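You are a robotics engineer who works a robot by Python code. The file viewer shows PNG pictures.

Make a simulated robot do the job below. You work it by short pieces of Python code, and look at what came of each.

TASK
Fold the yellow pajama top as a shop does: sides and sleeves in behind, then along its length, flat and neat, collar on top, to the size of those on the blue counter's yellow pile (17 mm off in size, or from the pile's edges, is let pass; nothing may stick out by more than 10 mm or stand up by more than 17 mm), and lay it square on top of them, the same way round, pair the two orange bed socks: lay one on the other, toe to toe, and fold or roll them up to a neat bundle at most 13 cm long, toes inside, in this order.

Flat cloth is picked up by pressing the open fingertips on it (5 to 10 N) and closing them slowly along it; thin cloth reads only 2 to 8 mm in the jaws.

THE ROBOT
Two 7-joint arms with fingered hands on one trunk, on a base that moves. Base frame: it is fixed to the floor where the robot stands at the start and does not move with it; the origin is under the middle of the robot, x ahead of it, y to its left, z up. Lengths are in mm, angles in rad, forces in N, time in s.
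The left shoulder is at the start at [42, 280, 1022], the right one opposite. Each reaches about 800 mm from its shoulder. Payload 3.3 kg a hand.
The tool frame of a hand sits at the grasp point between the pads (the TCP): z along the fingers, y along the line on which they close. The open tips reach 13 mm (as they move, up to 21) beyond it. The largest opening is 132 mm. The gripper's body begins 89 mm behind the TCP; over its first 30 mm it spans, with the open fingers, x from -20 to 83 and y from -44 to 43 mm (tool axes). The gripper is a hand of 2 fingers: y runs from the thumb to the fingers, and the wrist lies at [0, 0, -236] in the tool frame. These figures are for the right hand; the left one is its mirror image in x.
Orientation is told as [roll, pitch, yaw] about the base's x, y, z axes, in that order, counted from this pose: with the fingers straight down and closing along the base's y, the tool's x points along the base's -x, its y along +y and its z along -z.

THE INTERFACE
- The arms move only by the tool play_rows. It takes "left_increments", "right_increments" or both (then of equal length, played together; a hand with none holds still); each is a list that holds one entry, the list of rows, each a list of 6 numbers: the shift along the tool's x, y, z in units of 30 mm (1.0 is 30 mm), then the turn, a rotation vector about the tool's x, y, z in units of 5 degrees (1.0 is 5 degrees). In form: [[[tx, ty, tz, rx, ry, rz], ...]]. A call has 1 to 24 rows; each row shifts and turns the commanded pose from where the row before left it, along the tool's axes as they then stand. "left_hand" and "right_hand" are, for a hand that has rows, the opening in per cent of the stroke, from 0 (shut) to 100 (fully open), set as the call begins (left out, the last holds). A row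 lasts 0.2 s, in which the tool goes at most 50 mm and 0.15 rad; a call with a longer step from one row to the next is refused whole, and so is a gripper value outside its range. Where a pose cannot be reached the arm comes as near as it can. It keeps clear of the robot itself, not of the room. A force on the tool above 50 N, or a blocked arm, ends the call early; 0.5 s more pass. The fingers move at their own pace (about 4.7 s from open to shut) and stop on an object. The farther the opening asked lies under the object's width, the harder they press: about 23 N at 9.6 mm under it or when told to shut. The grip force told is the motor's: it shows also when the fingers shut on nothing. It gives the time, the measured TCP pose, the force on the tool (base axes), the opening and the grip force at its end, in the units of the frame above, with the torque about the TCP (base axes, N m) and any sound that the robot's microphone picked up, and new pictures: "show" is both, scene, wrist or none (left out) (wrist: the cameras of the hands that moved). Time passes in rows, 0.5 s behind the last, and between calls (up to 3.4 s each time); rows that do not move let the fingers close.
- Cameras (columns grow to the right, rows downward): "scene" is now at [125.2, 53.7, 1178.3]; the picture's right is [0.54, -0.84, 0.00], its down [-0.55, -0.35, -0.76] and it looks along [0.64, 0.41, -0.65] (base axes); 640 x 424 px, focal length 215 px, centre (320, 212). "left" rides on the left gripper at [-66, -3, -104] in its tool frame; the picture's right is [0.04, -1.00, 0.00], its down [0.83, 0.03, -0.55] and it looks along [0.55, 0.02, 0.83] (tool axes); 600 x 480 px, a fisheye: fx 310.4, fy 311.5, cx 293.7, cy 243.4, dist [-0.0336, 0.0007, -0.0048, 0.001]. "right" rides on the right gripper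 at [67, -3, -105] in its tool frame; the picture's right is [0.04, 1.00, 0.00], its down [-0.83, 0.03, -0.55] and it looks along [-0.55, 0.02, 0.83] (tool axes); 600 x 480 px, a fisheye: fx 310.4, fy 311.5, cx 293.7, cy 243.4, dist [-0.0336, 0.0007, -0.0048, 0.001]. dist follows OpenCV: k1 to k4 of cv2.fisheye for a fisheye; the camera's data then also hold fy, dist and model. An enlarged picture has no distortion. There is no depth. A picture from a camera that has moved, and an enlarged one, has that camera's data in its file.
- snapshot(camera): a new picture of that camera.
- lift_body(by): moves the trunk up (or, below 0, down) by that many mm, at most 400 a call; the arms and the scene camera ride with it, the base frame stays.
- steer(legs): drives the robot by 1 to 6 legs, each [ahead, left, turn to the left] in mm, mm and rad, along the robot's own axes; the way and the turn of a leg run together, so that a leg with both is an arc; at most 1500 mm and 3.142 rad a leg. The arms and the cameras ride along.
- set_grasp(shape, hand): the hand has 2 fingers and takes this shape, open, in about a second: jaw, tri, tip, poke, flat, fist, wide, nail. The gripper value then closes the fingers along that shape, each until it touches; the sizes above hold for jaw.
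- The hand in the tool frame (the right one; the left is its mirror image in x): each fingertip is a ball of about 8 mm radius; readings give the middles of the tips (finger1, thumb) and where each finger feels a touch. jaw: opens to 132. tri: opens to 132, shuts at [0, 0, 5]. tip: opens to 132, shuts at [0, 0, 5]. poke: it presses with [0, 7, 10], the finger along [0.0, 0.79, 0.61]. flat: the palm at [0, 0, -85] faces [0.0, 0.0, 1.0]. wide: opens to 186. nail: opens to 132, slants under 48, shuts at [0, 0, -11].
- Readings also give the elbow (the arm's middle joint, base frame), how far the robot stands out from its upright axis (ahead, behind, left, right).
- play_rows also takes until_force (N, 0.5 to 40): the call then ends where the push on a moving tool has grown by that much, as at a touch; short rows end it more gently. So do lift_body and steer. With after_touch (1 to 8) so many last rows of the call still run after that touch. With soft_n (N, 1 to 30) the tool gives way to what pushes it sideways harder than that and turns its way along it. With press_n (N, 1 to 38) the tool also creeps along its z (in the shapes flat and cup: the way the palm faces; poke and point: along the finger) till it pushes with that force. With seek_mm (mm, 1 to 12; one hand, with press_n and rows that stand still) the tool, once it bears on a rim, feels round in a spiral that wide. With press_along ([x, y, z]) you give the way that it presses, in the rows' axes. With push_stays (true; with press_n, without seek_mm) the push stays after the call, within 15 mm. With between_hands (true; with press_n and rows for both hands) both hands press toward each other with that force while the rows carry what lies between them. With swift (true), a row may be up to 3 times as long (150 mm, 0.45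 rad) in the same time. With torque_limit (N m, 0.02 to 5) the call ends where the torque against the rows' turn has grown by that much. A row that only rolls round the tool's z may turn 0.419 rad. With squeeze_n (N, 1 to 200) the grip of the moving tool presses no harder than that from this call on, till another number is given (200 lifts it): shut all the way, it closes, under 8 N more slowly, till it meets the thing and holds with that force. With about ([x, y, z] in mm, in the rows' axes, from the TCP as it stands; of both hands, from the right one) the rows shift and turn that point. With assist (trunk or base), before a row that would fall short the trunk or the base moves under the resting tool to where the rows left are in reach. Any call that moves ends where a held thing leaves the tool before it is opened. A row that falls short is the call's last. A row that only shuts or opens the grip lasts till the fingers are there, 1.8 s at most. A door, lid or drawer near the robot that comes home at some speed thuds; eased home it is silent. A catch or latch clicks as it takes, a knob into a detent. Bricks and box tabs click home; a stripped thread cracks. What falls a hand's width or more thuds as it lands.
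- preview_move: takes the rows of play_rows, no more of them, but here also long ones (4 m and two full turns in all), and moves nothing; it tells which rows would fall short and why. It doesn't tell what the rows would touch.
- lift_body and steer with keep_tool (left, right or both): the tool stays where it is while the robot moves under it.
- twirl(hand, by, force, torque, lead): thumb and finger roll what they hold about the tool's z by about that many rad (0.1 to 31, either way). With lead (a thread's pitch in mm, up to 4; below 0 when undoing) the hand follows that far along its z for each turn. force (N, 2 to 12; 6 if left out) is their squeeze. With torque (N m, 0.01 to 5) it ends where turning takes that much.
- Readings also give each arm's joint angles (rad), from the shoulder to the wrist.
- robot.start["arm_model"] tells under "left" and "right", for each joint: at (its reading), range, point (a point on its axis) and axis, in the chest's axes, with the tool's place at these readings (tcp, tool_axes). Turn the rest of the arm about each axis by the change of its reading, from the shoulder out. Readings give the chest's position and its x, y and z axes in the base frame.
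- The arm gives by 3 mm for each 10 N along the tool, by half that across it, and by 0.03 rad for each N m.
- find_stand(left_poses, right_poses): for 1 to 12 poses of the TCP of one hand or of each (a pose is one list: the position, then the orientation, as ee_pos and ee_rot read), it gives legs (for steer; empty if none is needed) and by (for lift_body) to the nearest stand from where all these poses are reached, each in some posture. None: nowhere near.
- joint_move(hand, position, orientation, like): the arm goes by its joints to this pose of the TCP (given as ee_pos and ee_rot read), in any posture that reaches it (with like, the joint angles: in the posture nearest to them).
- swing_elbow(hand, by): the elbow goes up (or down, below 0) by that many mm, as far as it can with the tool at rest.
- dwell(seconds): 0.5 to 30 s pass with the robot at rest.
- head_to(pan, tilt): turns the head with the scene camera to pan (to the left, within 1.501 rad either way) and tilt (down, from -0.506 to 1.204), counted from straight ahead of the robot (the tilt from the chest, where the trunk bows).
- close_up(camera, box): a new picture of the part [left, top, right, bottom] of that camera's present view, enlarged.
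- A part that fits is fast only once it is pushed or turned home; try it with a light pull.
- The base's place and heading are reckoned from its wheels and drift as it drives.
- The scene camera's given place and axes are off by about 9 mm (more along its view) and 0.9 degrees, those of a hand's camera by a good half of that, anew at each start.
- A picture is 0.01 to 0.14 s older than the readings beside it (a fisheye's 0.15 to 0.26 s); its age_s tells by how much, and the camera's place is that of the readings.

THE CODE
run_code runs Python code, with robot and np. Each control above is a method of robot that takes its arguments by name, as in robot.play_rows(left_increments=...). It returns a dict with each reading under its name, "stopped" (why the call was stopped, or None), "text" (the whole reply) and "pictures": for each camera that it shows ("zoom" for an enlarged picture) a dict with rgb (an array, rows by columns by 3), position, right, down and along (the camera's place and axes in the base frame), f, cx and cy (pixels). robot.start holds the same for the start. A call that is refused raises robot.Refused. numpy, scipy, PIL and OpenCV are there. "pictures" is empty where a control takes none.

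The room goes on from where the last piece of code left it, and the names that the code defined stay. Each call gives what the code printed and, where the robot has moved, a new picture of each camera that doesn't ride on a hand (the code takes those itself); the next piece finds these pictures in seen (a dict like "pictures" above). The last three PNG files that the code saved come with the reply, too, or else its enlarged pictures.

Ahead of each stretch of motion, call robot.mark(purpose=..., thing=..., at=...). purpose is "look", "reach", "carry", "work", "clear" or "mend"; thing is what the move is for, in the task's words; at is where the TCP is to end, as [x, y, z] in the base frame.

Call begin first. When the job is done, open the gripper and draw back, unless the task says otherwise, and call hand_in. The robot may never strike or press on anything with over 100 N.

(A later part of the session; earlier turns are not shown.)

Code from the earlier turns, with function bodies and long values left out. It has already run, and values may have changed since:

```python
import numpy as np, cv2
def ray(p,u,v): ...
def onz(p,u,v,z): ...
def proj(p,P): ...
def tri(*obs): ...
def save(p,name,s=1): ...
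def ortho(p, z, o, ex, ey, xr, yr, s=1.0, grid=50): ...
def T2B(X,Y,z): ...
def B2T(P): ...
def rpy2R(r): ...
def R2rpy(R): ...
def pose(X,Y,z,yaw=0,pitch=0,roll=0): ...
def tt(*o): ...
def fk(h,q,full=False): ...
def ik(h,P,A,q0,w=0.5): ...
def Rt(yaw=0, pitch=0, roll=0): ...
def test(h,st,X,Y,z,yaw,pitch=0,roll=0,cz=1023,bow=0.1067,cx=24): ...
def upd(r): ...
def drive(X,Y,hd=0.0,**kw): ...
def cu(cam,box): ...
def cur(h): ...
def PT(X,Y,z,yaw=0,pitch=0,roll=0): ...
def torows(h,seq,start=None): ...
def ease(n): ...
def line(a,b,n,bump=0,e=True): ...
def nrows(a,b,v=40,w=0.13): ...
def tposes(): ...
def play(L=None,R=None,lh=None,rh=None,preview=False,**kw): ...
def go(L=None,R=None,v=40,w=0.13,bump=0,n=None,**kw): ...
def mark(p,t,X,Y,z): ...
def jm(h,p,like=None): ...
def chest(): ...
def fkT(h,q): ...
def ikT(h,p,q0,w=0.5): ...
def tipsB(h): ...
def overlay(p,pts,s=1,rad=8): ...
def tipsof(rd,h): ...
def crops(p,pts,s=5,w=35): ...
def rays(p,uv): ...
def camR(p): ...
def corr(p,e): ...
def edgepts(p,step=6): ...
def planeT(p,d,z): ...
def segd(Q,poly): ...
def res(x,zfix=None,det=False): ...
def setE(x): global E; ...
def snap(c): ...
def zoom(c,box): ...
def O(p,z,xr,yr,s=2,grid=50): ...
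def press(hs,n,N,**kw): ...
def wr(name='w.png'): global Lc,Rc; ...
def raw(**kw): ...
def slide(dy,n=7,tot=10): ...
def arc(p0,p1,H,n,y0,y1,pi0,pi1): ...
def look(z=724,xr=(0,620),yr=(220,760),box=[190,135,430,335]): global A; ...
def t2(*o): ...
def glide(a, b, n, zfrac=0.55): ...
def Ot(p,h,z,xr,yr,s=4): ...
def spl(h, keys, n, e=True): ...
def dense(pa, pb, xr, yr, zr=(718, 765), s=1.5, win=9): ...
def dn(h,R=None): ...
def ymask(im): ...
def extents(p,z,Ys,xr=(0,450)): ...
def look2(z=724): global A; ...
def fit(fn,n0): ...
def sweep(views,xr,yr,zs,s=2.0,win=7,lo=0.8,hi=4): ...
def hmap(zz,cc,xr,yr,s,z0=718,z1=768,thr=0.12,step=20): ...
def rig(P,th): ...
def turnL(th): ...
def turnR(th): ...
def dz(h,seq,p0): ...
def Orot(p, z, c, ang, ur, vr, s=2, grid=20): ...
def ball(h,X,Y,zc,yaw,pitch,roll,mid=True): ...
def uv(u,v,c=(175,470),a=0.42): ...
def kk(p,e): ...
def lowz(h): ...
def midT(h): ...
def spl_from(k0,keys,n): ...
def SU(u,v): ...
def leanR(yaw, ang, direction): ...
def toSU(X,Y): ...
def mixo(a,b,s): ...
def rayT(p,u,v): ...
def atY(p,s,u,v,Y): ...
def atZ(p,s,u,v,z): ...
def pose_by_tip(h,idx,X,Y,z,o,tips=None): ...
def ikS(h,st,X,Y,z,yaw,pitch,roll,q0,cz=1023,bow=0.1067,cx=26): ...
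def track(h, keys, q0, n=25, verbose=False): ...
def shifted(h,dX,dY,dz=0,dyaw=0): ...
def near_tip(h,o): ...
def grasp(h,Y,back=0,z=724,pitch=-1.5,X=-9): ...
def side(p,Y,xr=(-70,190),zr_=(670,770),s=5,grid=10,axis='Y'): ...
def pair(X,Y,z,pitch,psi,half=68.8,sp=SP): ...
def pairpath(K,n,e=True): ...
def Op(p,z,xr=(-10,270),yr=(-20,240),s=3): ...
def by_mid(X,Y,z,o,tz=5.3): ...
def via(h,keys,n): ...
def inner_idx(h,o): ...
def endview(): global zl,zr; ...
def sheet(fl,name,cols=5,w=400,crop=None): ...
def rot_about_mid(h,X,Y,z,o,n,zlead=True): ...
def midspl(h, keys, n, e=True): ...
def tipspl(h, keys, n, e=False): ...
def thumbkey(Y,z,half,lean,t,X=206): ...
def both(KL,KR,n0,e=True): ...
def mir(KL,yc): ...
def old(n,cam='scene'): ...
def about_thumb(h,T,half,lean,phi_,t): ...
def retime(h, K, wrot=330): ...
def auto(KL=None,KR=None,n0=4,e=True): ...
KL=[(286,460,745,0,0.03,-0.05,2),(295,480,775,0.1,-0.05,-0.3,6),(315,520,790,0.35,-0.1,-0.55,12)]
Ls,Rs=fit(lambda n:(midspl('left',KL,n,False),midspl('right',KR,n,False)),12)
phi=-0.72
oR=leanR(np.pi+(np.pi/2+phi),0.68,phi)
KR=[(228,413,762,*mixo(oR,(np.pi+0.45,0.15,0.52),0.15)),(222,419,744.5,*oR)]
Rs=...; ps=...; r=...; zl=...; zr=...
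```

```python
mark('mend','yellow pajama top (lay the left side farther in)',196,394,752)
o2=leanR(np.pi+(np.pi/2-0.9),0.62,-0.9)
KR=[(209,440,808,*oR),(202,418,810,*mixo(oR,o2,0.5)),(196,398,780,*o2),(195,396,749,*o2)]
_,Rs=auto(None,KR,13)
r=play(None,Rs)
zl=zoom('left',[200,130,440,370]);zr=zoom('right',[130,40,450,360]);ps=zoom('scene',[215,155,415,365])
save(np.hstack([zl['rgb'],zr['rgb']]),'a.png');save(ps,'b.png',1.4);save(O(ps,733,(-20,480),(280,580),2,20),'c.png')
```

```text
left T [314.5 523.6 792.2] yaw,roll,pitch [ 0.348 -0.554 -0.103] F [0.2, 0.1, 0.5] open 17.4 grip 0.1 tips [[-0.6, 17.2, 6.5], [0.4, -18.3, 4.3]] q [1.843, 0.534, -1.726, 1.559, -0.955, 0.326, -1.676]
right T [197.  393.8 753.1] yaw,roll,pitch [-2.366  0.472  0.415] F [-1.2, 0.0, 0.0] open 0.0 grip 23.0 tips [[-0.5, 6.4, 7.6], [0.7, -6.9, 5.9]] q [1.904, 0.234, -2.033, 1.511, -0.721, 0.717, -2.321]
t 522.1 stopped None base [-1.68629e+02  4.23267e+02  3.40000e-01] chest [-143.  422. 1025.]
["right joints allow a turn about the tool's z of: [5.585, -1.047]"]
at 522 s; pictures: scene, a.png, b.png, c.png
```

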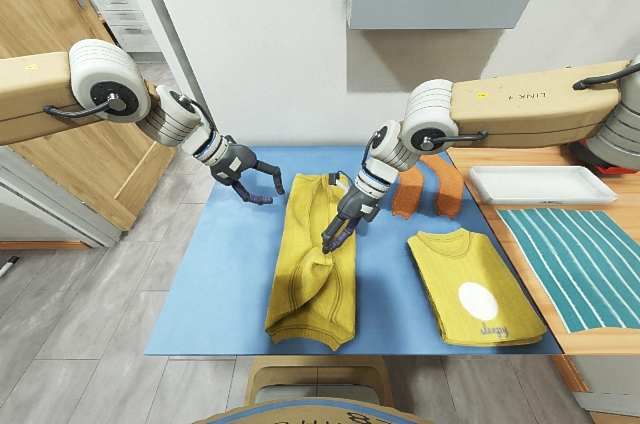

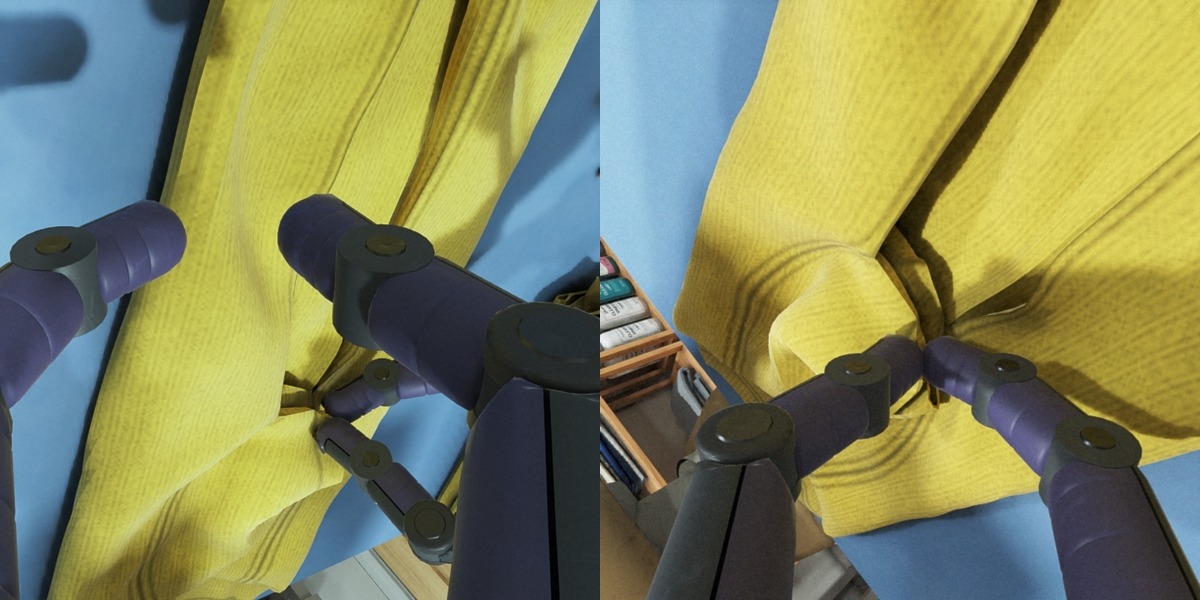

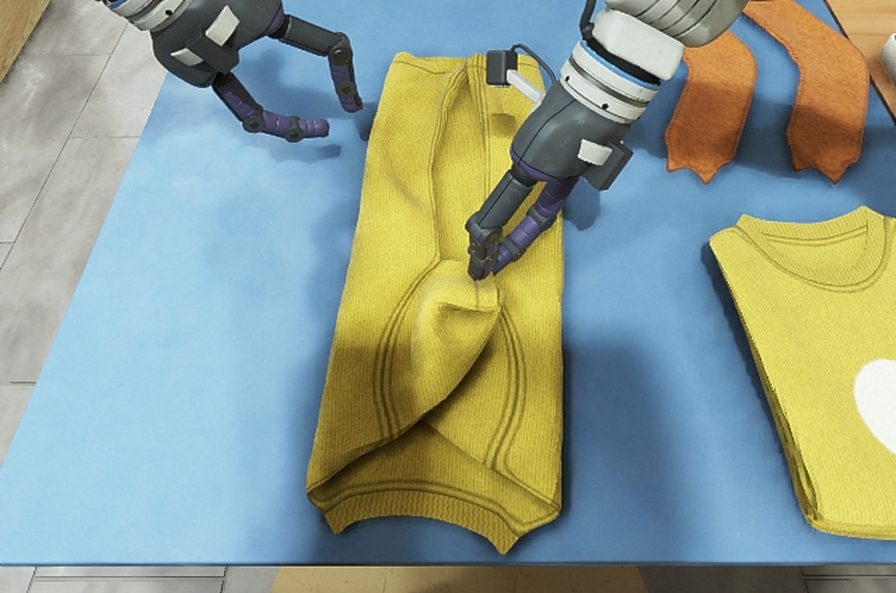

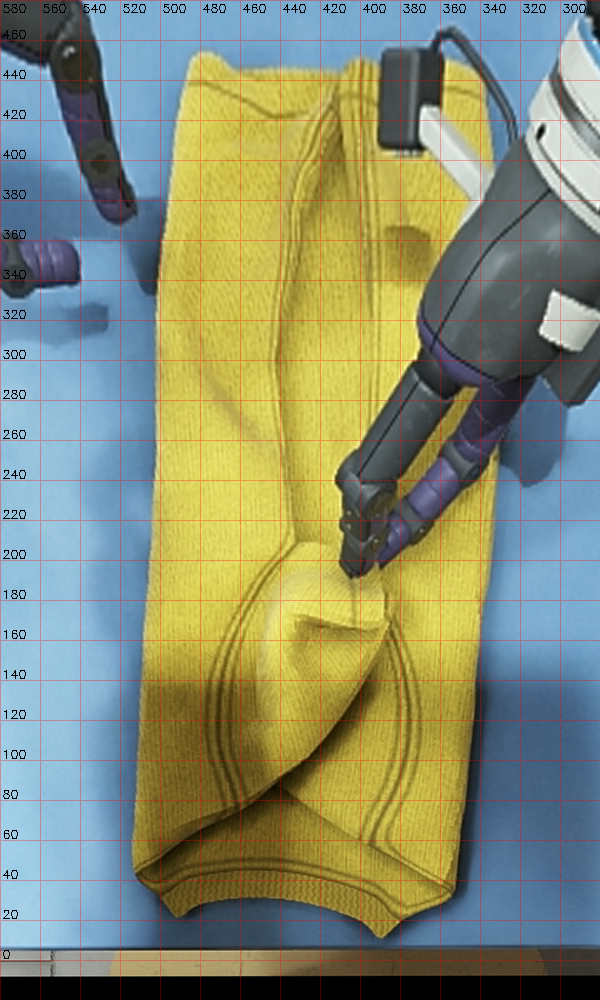

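```python
mark('mend','yellow pajama top (let go, reach for the sleeve tip)',160,372,785)
KR=[(196,395,747,*o2,1),(199,392,748,*o2,3),(206,383,756,*o2,5),(190,372,782,*mixo(o2,(np.pi+0.1,0.05,0.6),0.6),9),(168,368,786,np.pi+0.1,0.05,0.6,11)]
_,Rs=fit(lambda n:(None,midspl('right',KR,n,False)),11)
r=play(None,Rs,rh=15)
zl=zoom('left',[230,250,380,400]);zr=zoom('right',[150,60,430,340]);ps=zoom('scene',[215,155,415,365])
save(np.hstack([zl['rgb'],zr['rgb']]),'a.png');save(ps,'b.png',1.4);save(O(ps,733,(-20,480),(280,580),2,20),'c.png')
```

```text
left T [314.5 523.2 792.2] yaw,roll,pitch [ 0.348 -0.554 -0.103] F [0.3, 0.1, 0.6] open 17.4 grip 0.0 tips [[-0.6, 17.2, 6.5], [0.4, -18.3, 4.3]] q [1.843, 0.534, -1.726, 1.557, -0.955, 0.326, -1.676]
right T [168.5 365.3 789.8] yaw,roll,pitch [-3.044  0.602  0.053] F [-0.2, -0.4, 0.3] open 20.7 grip 0.0 tips [[0.3, 18.0, 5.6], [-0.4, -18.5, 4.5]] q [1.937, 0.599, -1.84, 2.129, -0.749, 0.169, -1.616]
t 525.4 stopped None base [-1.68629e+02  4.23267e+02  3.40000e-01] chest [-144.  422. 1025.]
["right joints allow a turn about the tool's z of: [4.712, -1.396]"]
at 525 s; pictures: scene, a.png, b.png, c.png
```

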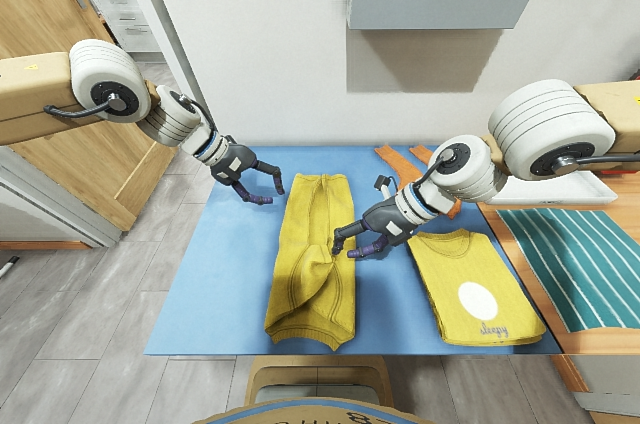

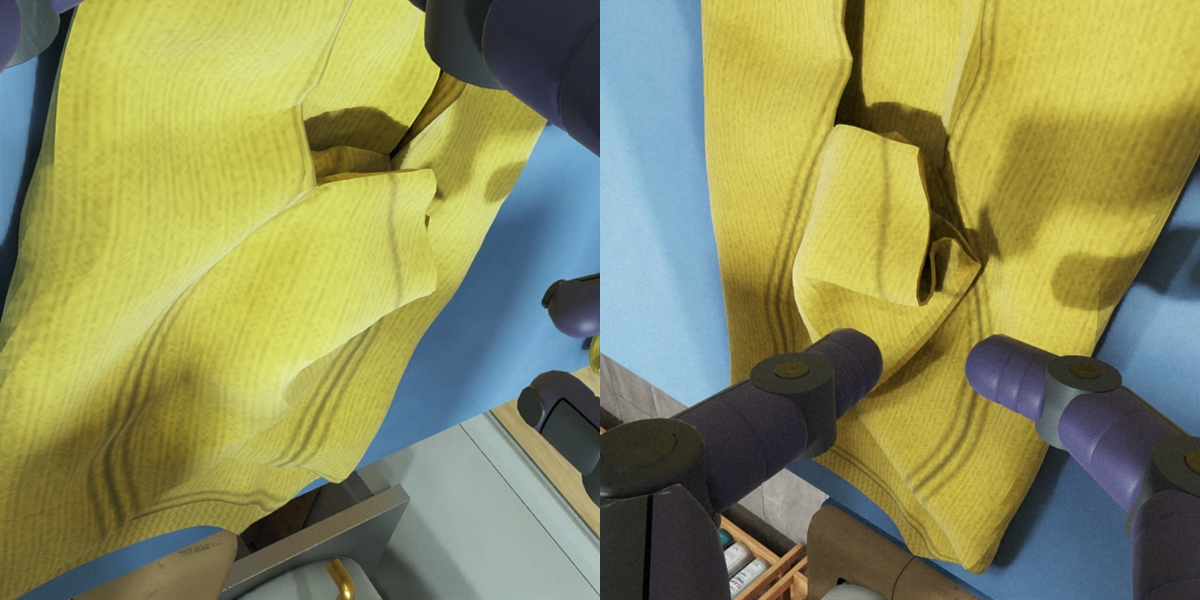

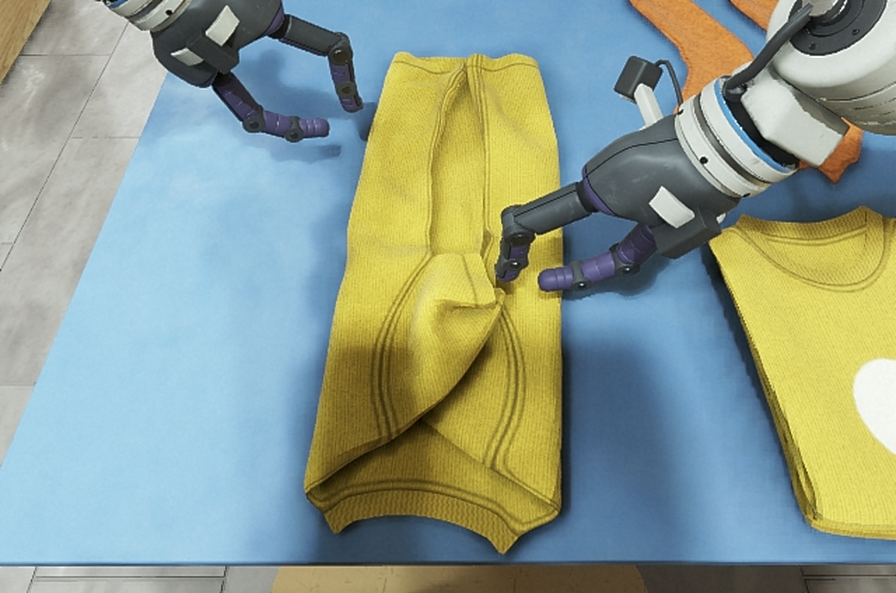

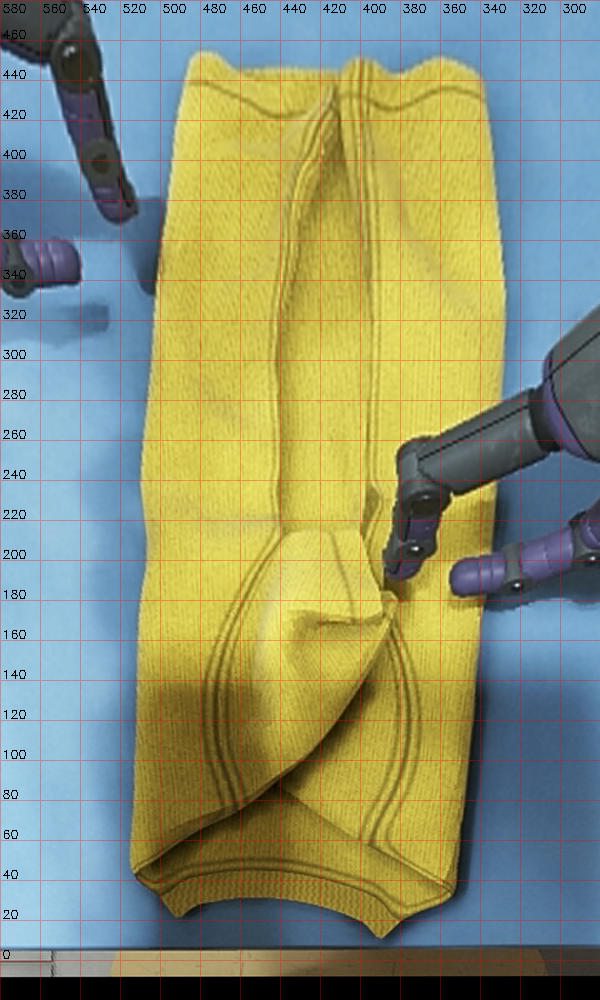

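```python
zr=zoom('right',[275,135,365,225]);ps=zoom('scene',[305,240,355,285])
save(np.hstack([zr['rgb'],cv2.resize(ps['rgb'],(906,600))]),'a.png')
save(np.hstack([O(zr,738,(140,220),(360,440),7,20),O(ps,738,(140,220),(360,440),7,20)]),'c.png')
print(B2T(zr['position']),B2T(ps['position']))
```

```text
[235.97900051 315.17667856 884.10345043] [ -25.37156539  412.32758046 1164.25619361]
at 525 s; pictures: a.png, c.png
```

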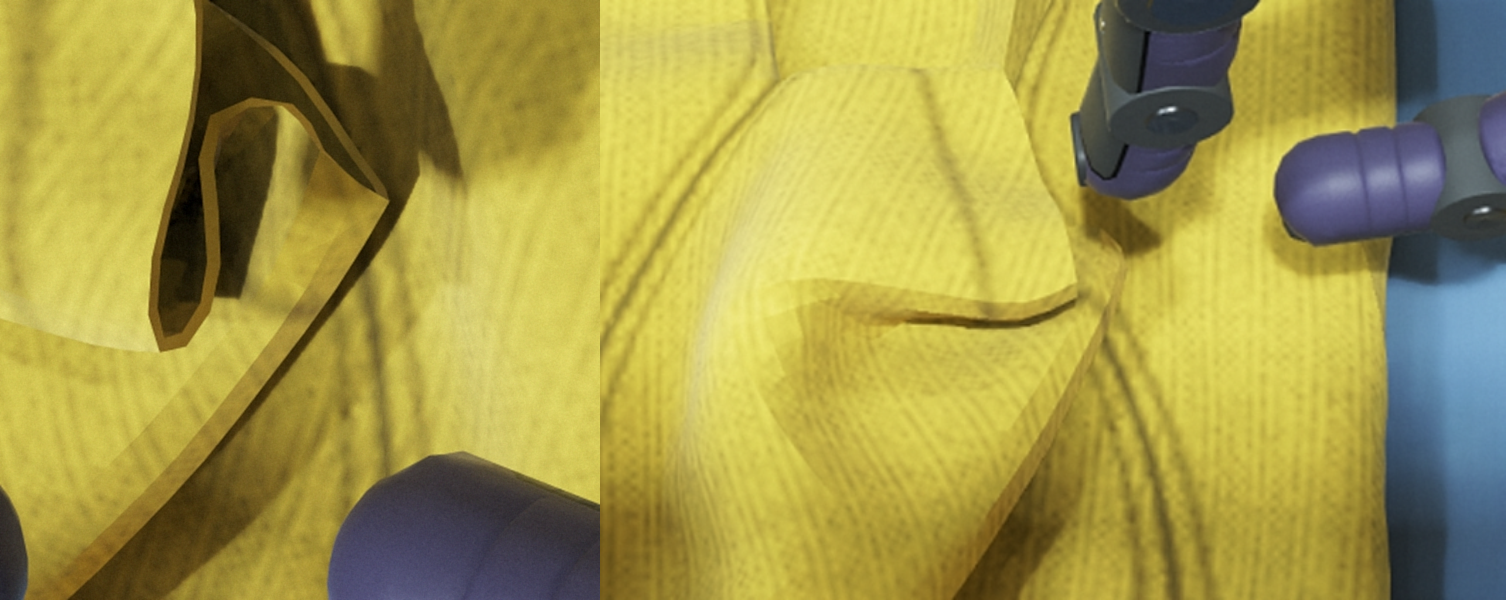

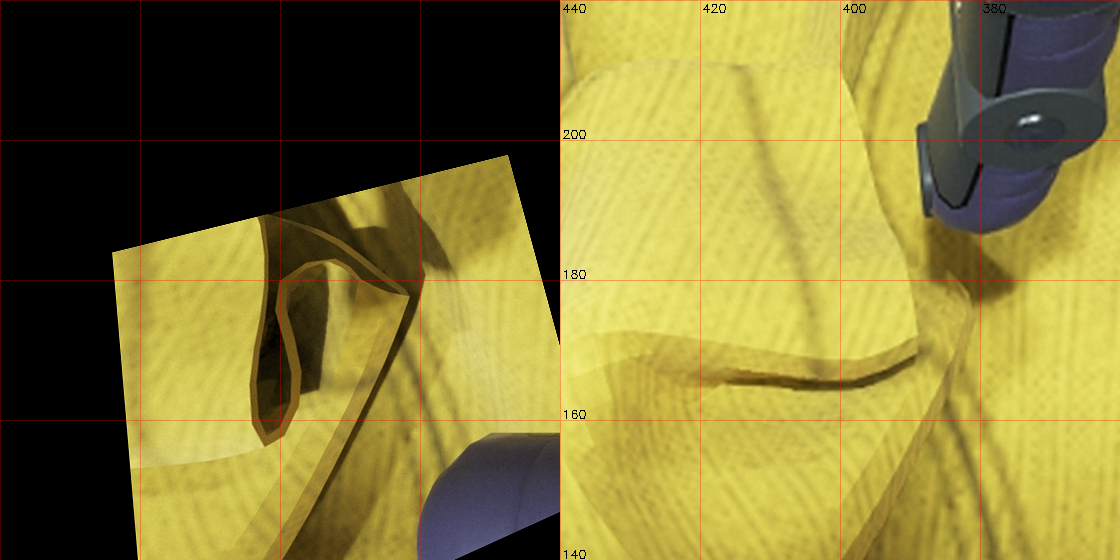

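```python
zr=zoom('right',[250,180,370,300]);ps=zoom('scene',[295,250,350,305]);zl=zoom('left',[260,290,350,380])
a=O(zr,745,(80,190),(370,460),5,20);b=O(ps,745,(80,190),(370,460),5,20);c=O(zl,745,(80,190),(370,460),5,20)
save(np.hstack([a,b,c]),'a.png');print(B2T(zl['position']))
```

```text
[372.54550257 602.45583351 886.57830741]
at 525 s; pictures: a.png
```

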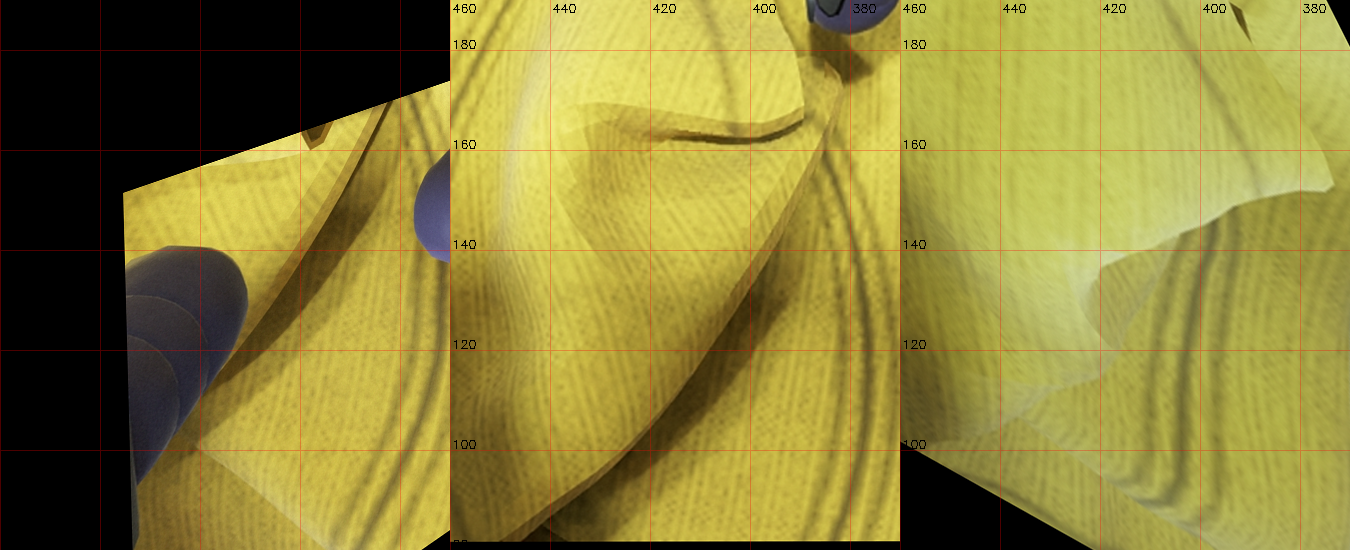

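```python
import inspect
print(tposes())
```

```text
left T [314.5 523.2 792.2] yaw,roll,pitch [ 0.348 -0.554 -0.103] F [0.3, 0.1, 0.6] open 17.4 grip 0.0 tips [[-0.6, 17.2, 6.5], [0.4, -18.3, 4.3]] q [1.843, 0.534, -1.726, 1.557, -0.955, 0.326, -1.676]
right T [168.5 365.3 789.8] yaw,roll,pitch [-3.044  0.602  0.053] F [-0.2, -0.4, 0.3] open 20.7 grip 0.0 tips [[0.3, 18.0, 5.6], [-0.4, -18.5, 4.5]] q [1.937, 0.599, -1.84, 2.129, -0.749, 0.169, -1.616]
t 525.4 stopped None base [-1.68629e+02  4.23267e+02  3.40000e-01] chest [-144.  422. 1025.]
None
at 525 s; pictures: none, as the robot has not moved
```

```python
ps=zoom('scene',[215,155,415,365]); save(O(ps,733,(-20,480),(280,580),2,20),'o.png'); save(ps,'s.png'); wr()
print(ps['rgb'].shape)
```

```text
(424, 640, 3)
at 525 s; pictures: o.png, s.png, w.png
```

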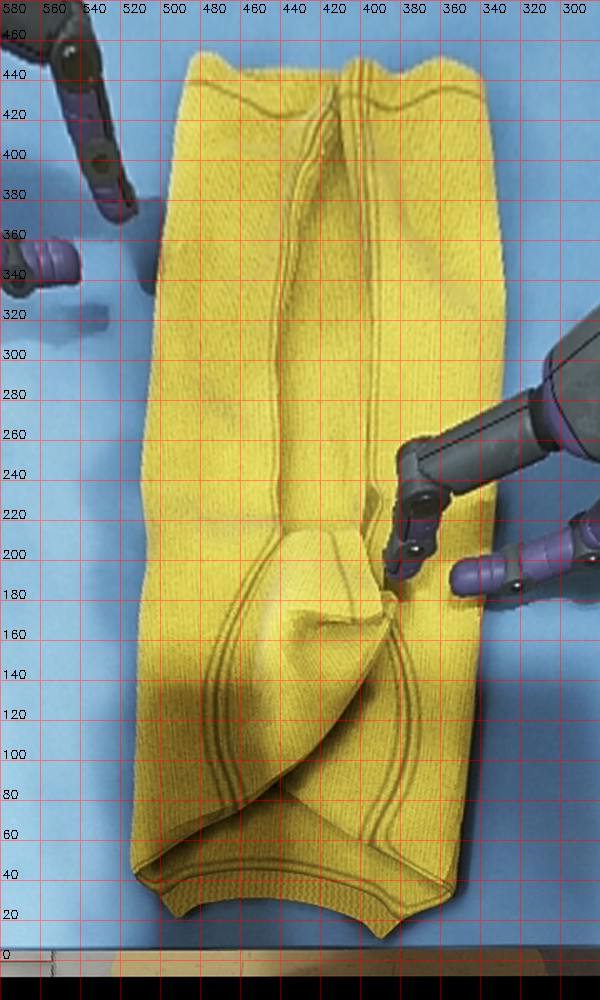

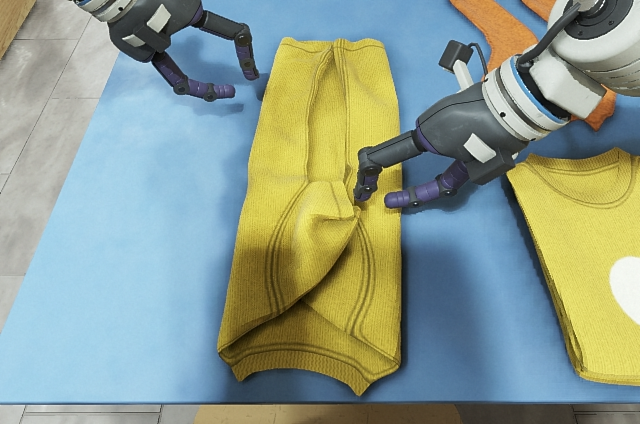

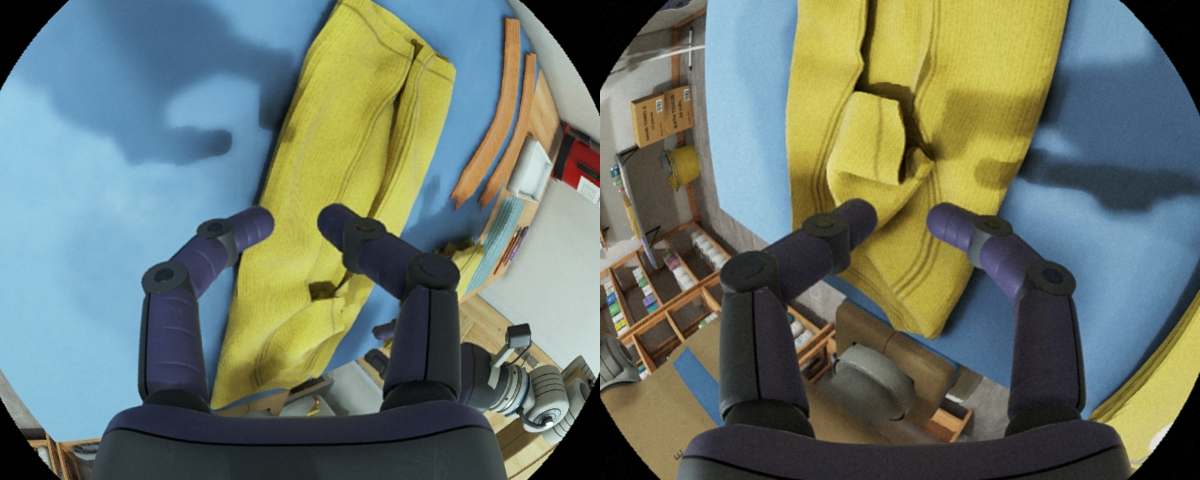

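```python
z1=zoom('scene',[280,215,350,295]); z2=zoom('right',[200,60,380,260]); z3=zoom('left',[240,240,380,380])
save(z1,'a.png',1.5);save(z2,'b.png',1.5);save(z3,'c.png',1.5)
print(z1['rgb'].shape,z2['rgb'].shape,z3['rgb'].shape)
```

```text
(424, 640, 3) (600, 600, 3) (600, 600, 3)
at 525 s; pictures: a.png, b.png, c.png
```

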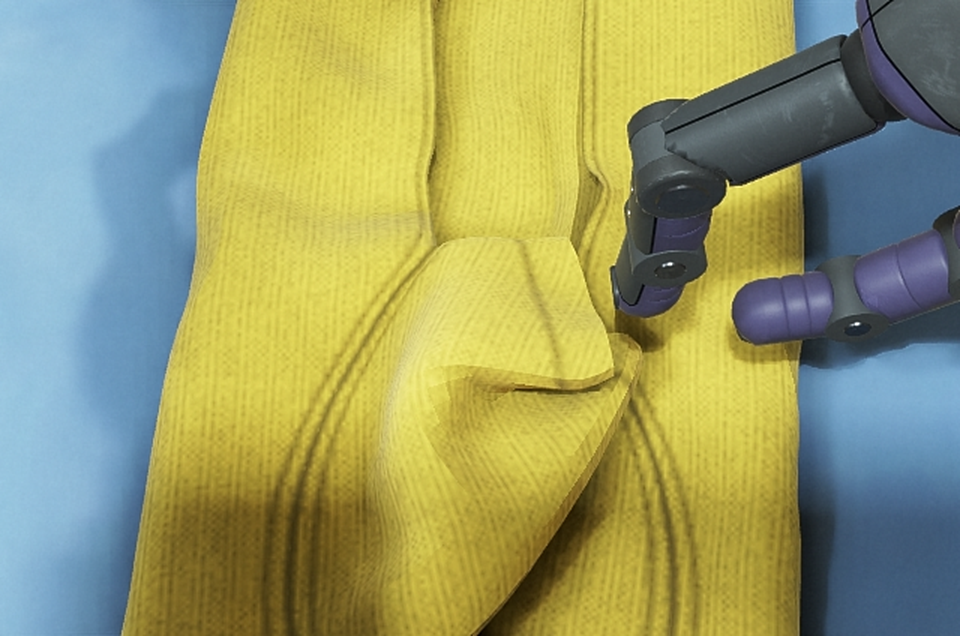

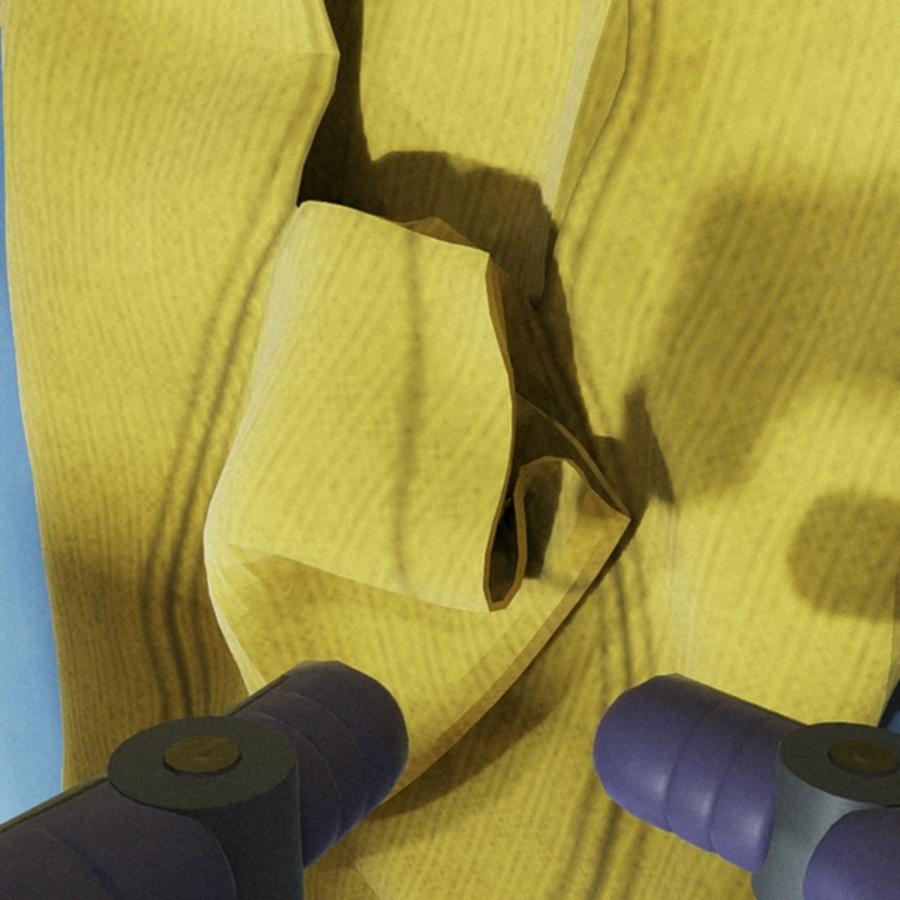

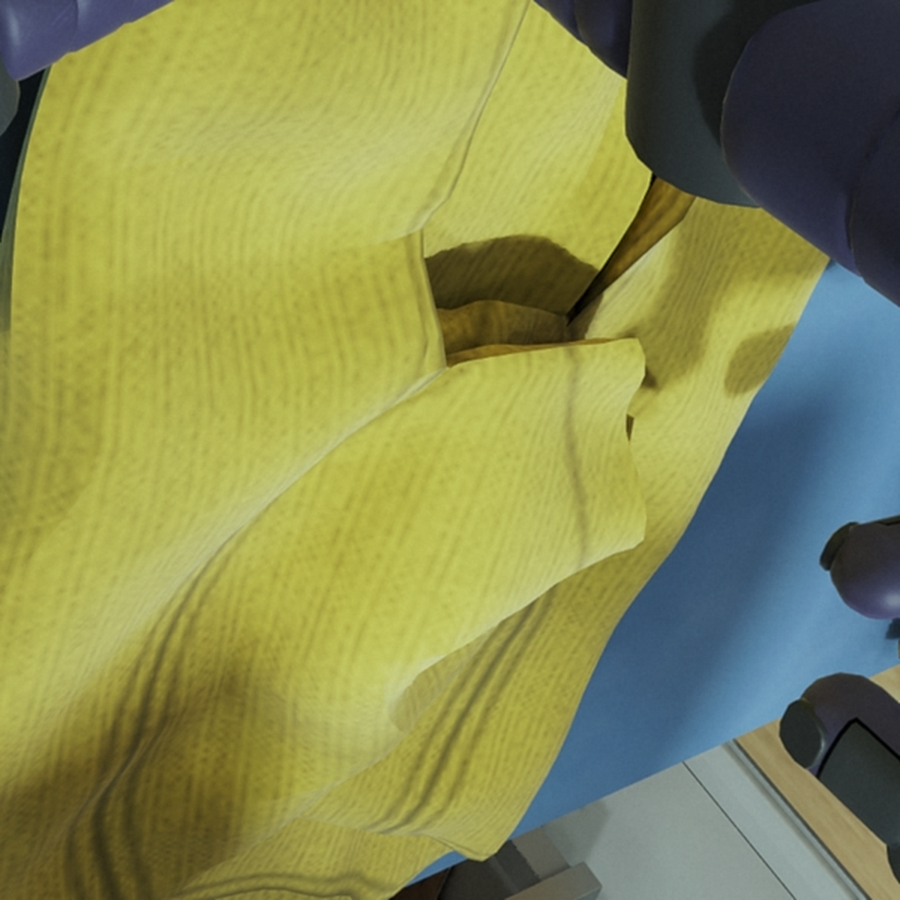

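```python
mark('mend','left sleeve of the pajama top',134,400,778)
drive(-245,423); tposes()
oG=leanR(-np.pi-0.33,0.65,np.radians(-109)); print(oG)
Ls,Rs=auto([(300,615,830,0.35,-0.1,-0.5)],[(134,400,774,*oG)],5)
r=play(Ls,Rs,preview=True)
```

```text
left T [237.7 522.  792.8] yaw,roll,pitch [ 0.345 -0.554 -0.101] F [0.1, 0.5, 0.6] open 17.4 grip 0.2 tips [[-0.6, 17.2, 6.5], [0.4, -18.3, 4.3]] q [1.843, 0.534, -1.724, 1.56, -0.956, 0.325, -1.674]
right T [ 91.5 364.6 790.1] yaw,roll,pitch [-3.049  0.6    0.049] F [-0.6, -0.3, 0.0] open 20.7 grip 0.1 tips [[0.3, 18.0, 5.6], [-0.4, -18.5, 4.5]] q [1.937, 0.599, -1.84, 2.131, -0.749, 0.169, -1.616]
t 526.8 stopped None base [-2.47650e+02  4.20013e+02  3.33000e-01] chest [-221.  422. 1025.]
(-3.5482087352083544, -0.2426227802673917, 0.6092041822518519)
every row is in reach
left fingertips at the last pose, as now bent (base frame): [[486.0, 720.0, 821.0], [505.0, 696.0, 839.0]]
right fingertips at the last pose, as now bent (base frame): [[409.0, 436.0, 764.0], [409.0, 465.0, 786.0]]
at 527 s; pictures: scene
```

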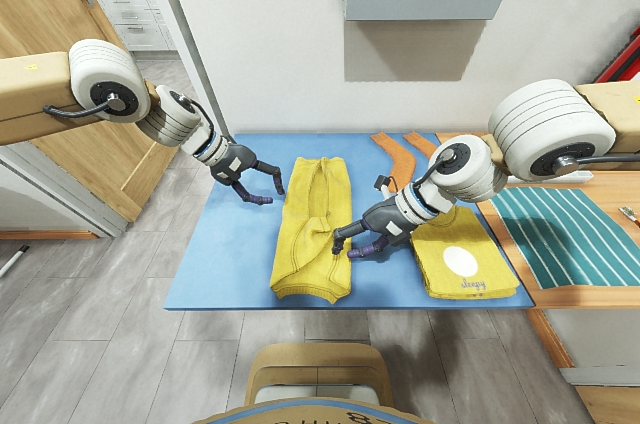

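```python
r=play(Ls,Rs,rh=23,lh=23)
ps=zoom('scene',[265,200,375,320]); zr=zoom('right',[170,120,430,380])
save(ps,'a.png',1.5); save(zr,'b.png',1.5); save(O(ps,733,(-20,280),(300,560),3,20),'o.png')
```

```text
left T [299.6 618.3 834.8] yaw,roll,pitch [ 0.348 -0.504 -0.097] F [0.5, 0.2, 0.4] open 28.5 grip 0.0 tips [[-0.5, 22.9, 5.6], [-0.5, -23.8, 5.3]] q [2.0, 0.482, -1.916, 1.093, -1.093, 0.682, -2.028]
right T [133.3 397.3 778. ] yaw,roll,pitch [ 2.734  0.612 -0.239] F [-0.6, -0.4, 0.3] open 30.3 grip 0.1 tips [[-0.4, 22.8, 5.0], [-0.5, -24.2, 4.1]] q [1.861, 0.499, -1.813, 2.133, -0.744, -0.18, -1.232]
t 529.0 stopped None base [-2.47428e+02  4.20041e+02  3.33000e-01] chest [-220.  422. 1025.]
["left joints allow a turn about the tool's z of: [1.396, -5.236]", "right joints allow a turn about the tool's z of: [4.363, -1.745]"]
at 529 s; pictures: scene, a.png, b.png, o.png
```

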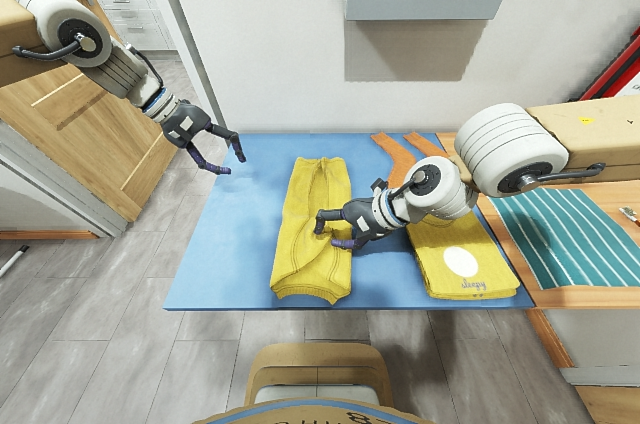

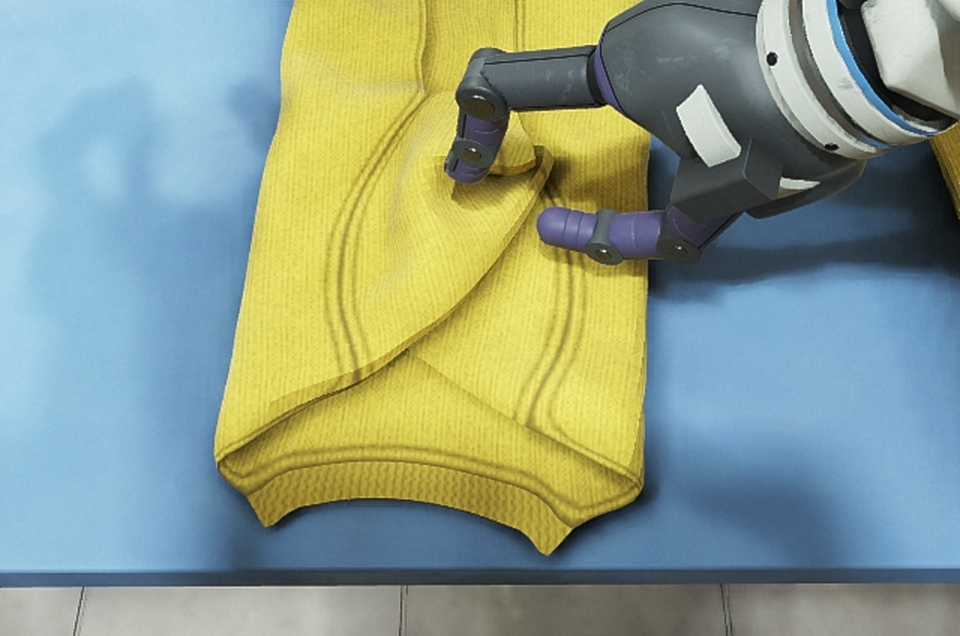

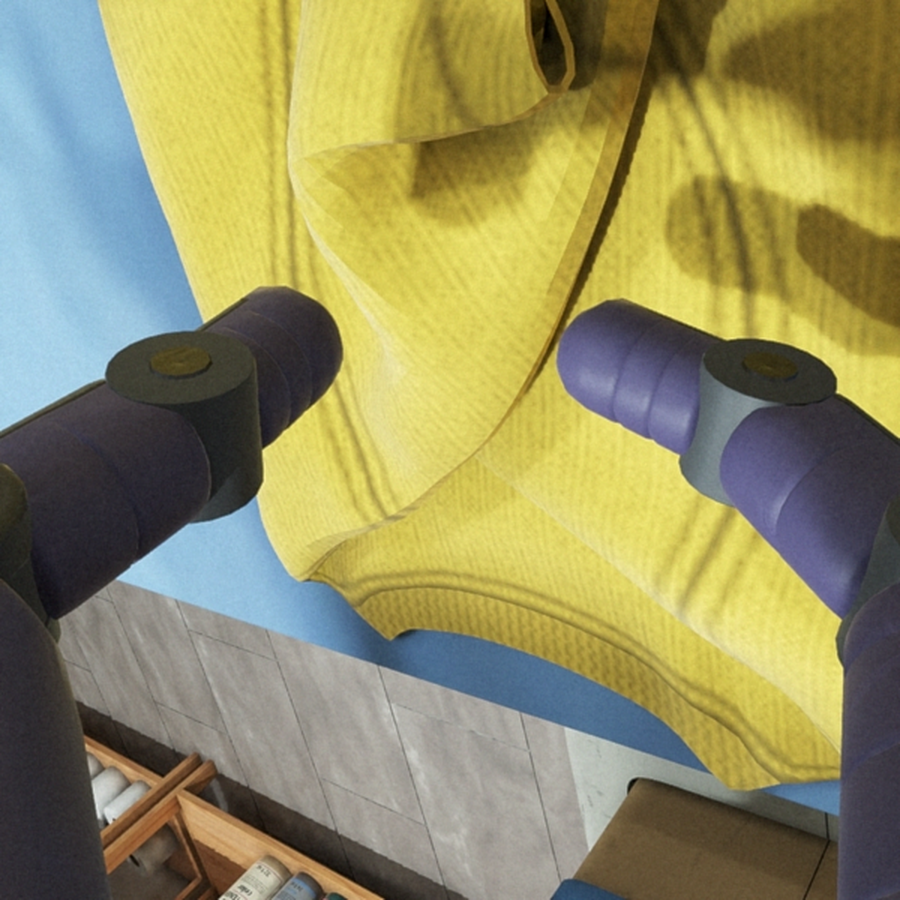

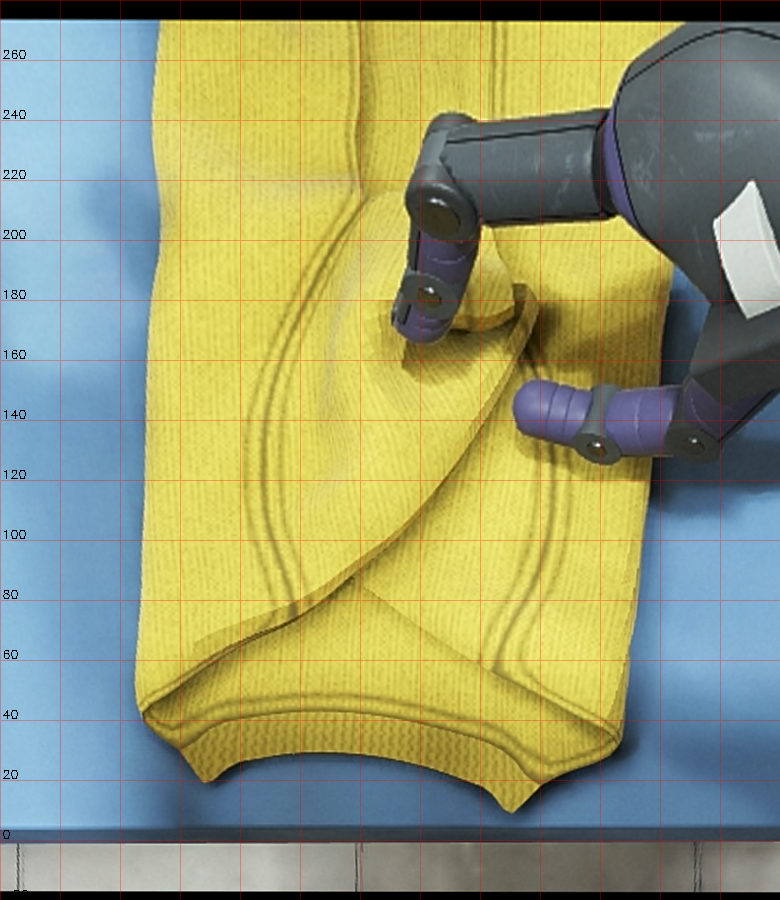

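```python
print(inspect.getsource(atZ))
A=[(548,175),(520,222),(490,262),(460,296),(430,328),(400,350)]
Bp=[(652,20),(636,100),(608,195),(575,285),(540,365),(500,425),(470,458)]
def curve(p,pts,z,s=1.5): return np.array([atZ(p,u/s,v/s,z)[:2] for u,v in pts])
for z in (735,740,745,750):
    a=curve(ps,A,z);b=curve(zr,Bp,z)
    print(z,[ (X,round(float(np.interp(X,a[::-1,0],a[::-1,1])),1),round(float(np.interp(X,b[::-1,0],b[::-1,1])),1)) for X in (105,120,135,150)])
print([B2T(t).round(1) for t in tipsB('right')])
print(t2((ps,1.5,548,556),(zr,1.5,742,789)),t2((ps,1.5,268,526),(zr,1.5,392,639)),t2((ps,1.5,218,465),(zr,1.5,303,580)))
```

```text
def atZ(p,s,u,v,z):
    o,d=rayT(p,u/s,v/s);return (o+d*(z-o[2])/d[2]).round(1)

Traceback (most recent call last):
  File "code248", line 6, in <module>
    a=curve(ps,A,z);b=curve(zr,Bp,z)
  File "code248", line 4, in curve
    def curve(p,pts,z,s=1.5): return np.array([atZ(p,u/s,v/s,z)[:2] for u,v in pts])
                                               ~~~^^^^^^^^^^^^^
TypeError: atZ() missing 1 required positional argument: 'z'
at 529 s; pictures: none, as the robot has not moved
```

```python
def curve(p,pts,z,s=1.5): return np.array([atZ(p,s,u,v,z)[:2] for u,v in pts])
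for z in (735,740,745,750):
    a=curve(ps,A,z);b=curve(zr,Bp,z)
    print(z,[ (X,round(float(np.interp(X,a[::-1,0],a[::-1,1])),1),round(float(np.interp(X,b[::-1,0],b[::-1,1])),1)) for X in (105,120,135,150)])
print([B2T(t).round(1) for t in tipsB('right')])
print(t2((ps,1.5,548,556),(zr,1.5,742,789)),t2((ps,1.5,268,526),(zr,1.5,392,639)),t2((ps,1.5,218,465),(zr,1.5,303,580)))
```

```text
735 [(105, 425.7, 425.0), (120, 413.5, 412.3), (135, 402.6, 402.4), (150, 393.2, 393.8)]
740 [(105, 423.5, 423.4), (120, 411.4, 410.2), (135, 400.9, 400.2), (150, 391.8, 391.5)]
745 [(105, 421.3, 422.4), (120, 409.3, 408.2), (135, 399.1, 398.0), (150, 390.4, 389.2)]
750 [(105, 419.2, 421.6), (120, 407.6, 406.5), (135, 397.4, 395.8), (150, 389.1, 386.9)]
[array([127.9, 383.1, 760.2]), array([139.9, 418. , 789.4])]
(array([ 11.4, 389.8, 724.7]), array([1.3, 1.3])) (array([ 22.5, 492.9, 722.2]), array([0.2, 0.2])) (array([ 43. , 513.5, 730.2]), array([0.8, 0.8]))
at 529 s; pictures: none, as the robot has not moved
```

```python
Ls,Rs=auto(None,[(134.5,405,760,*oG),(136,409.5,754,*oG)],4)
r=play(None,Rs,until_force=3)
print([B2T(t).round(1) for t in tipsB('right')])
ps=zoom('scene',[290,235,355,295]); zr=zoom('right',[220,150,380,310])
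save(ps,'a.png',1.5); save(zr,'b.png',1.5)
```

```text
left T [299.3 617.8 834.4] yaw,roll,pitch [ 0.348 -0.504 -0.097] F [0.5, 0.2, 0.6] open 28.5 grip 0.1 tips [[-0.5, 22.9, 5.6], [-0.5, -23.8, 5.3]] q [1.998, 0.483, -1.915, 1.098, -1.093, 0.679, -2.025]
right T [134.9 406.  758.4] yaw,roll,pitch [ 2.734  0.611 -0.247] F [-0.8, -0.6, 0.0] open 30.3 grip 0.0 tips [[-0.4, 22.8, 5.0], [-0.5, -24.2, 4.1]] q [1.805, 0.463, -1.833, 2.098, -0.719, -0.232, -1.271]
t 530.5 stopped None base [-2.47428e+02  4.20041e+02  3.33000e-01] chest [-220.  422. 1025.]
["right joints allow a turn about the tool's z of: [4.363, -1.745]"]
[array([129.7, 391.9, 740.6]), array([141.5, 426.7, 769.8])]
at 530 s; pictures: scene, a.png, b.png
```

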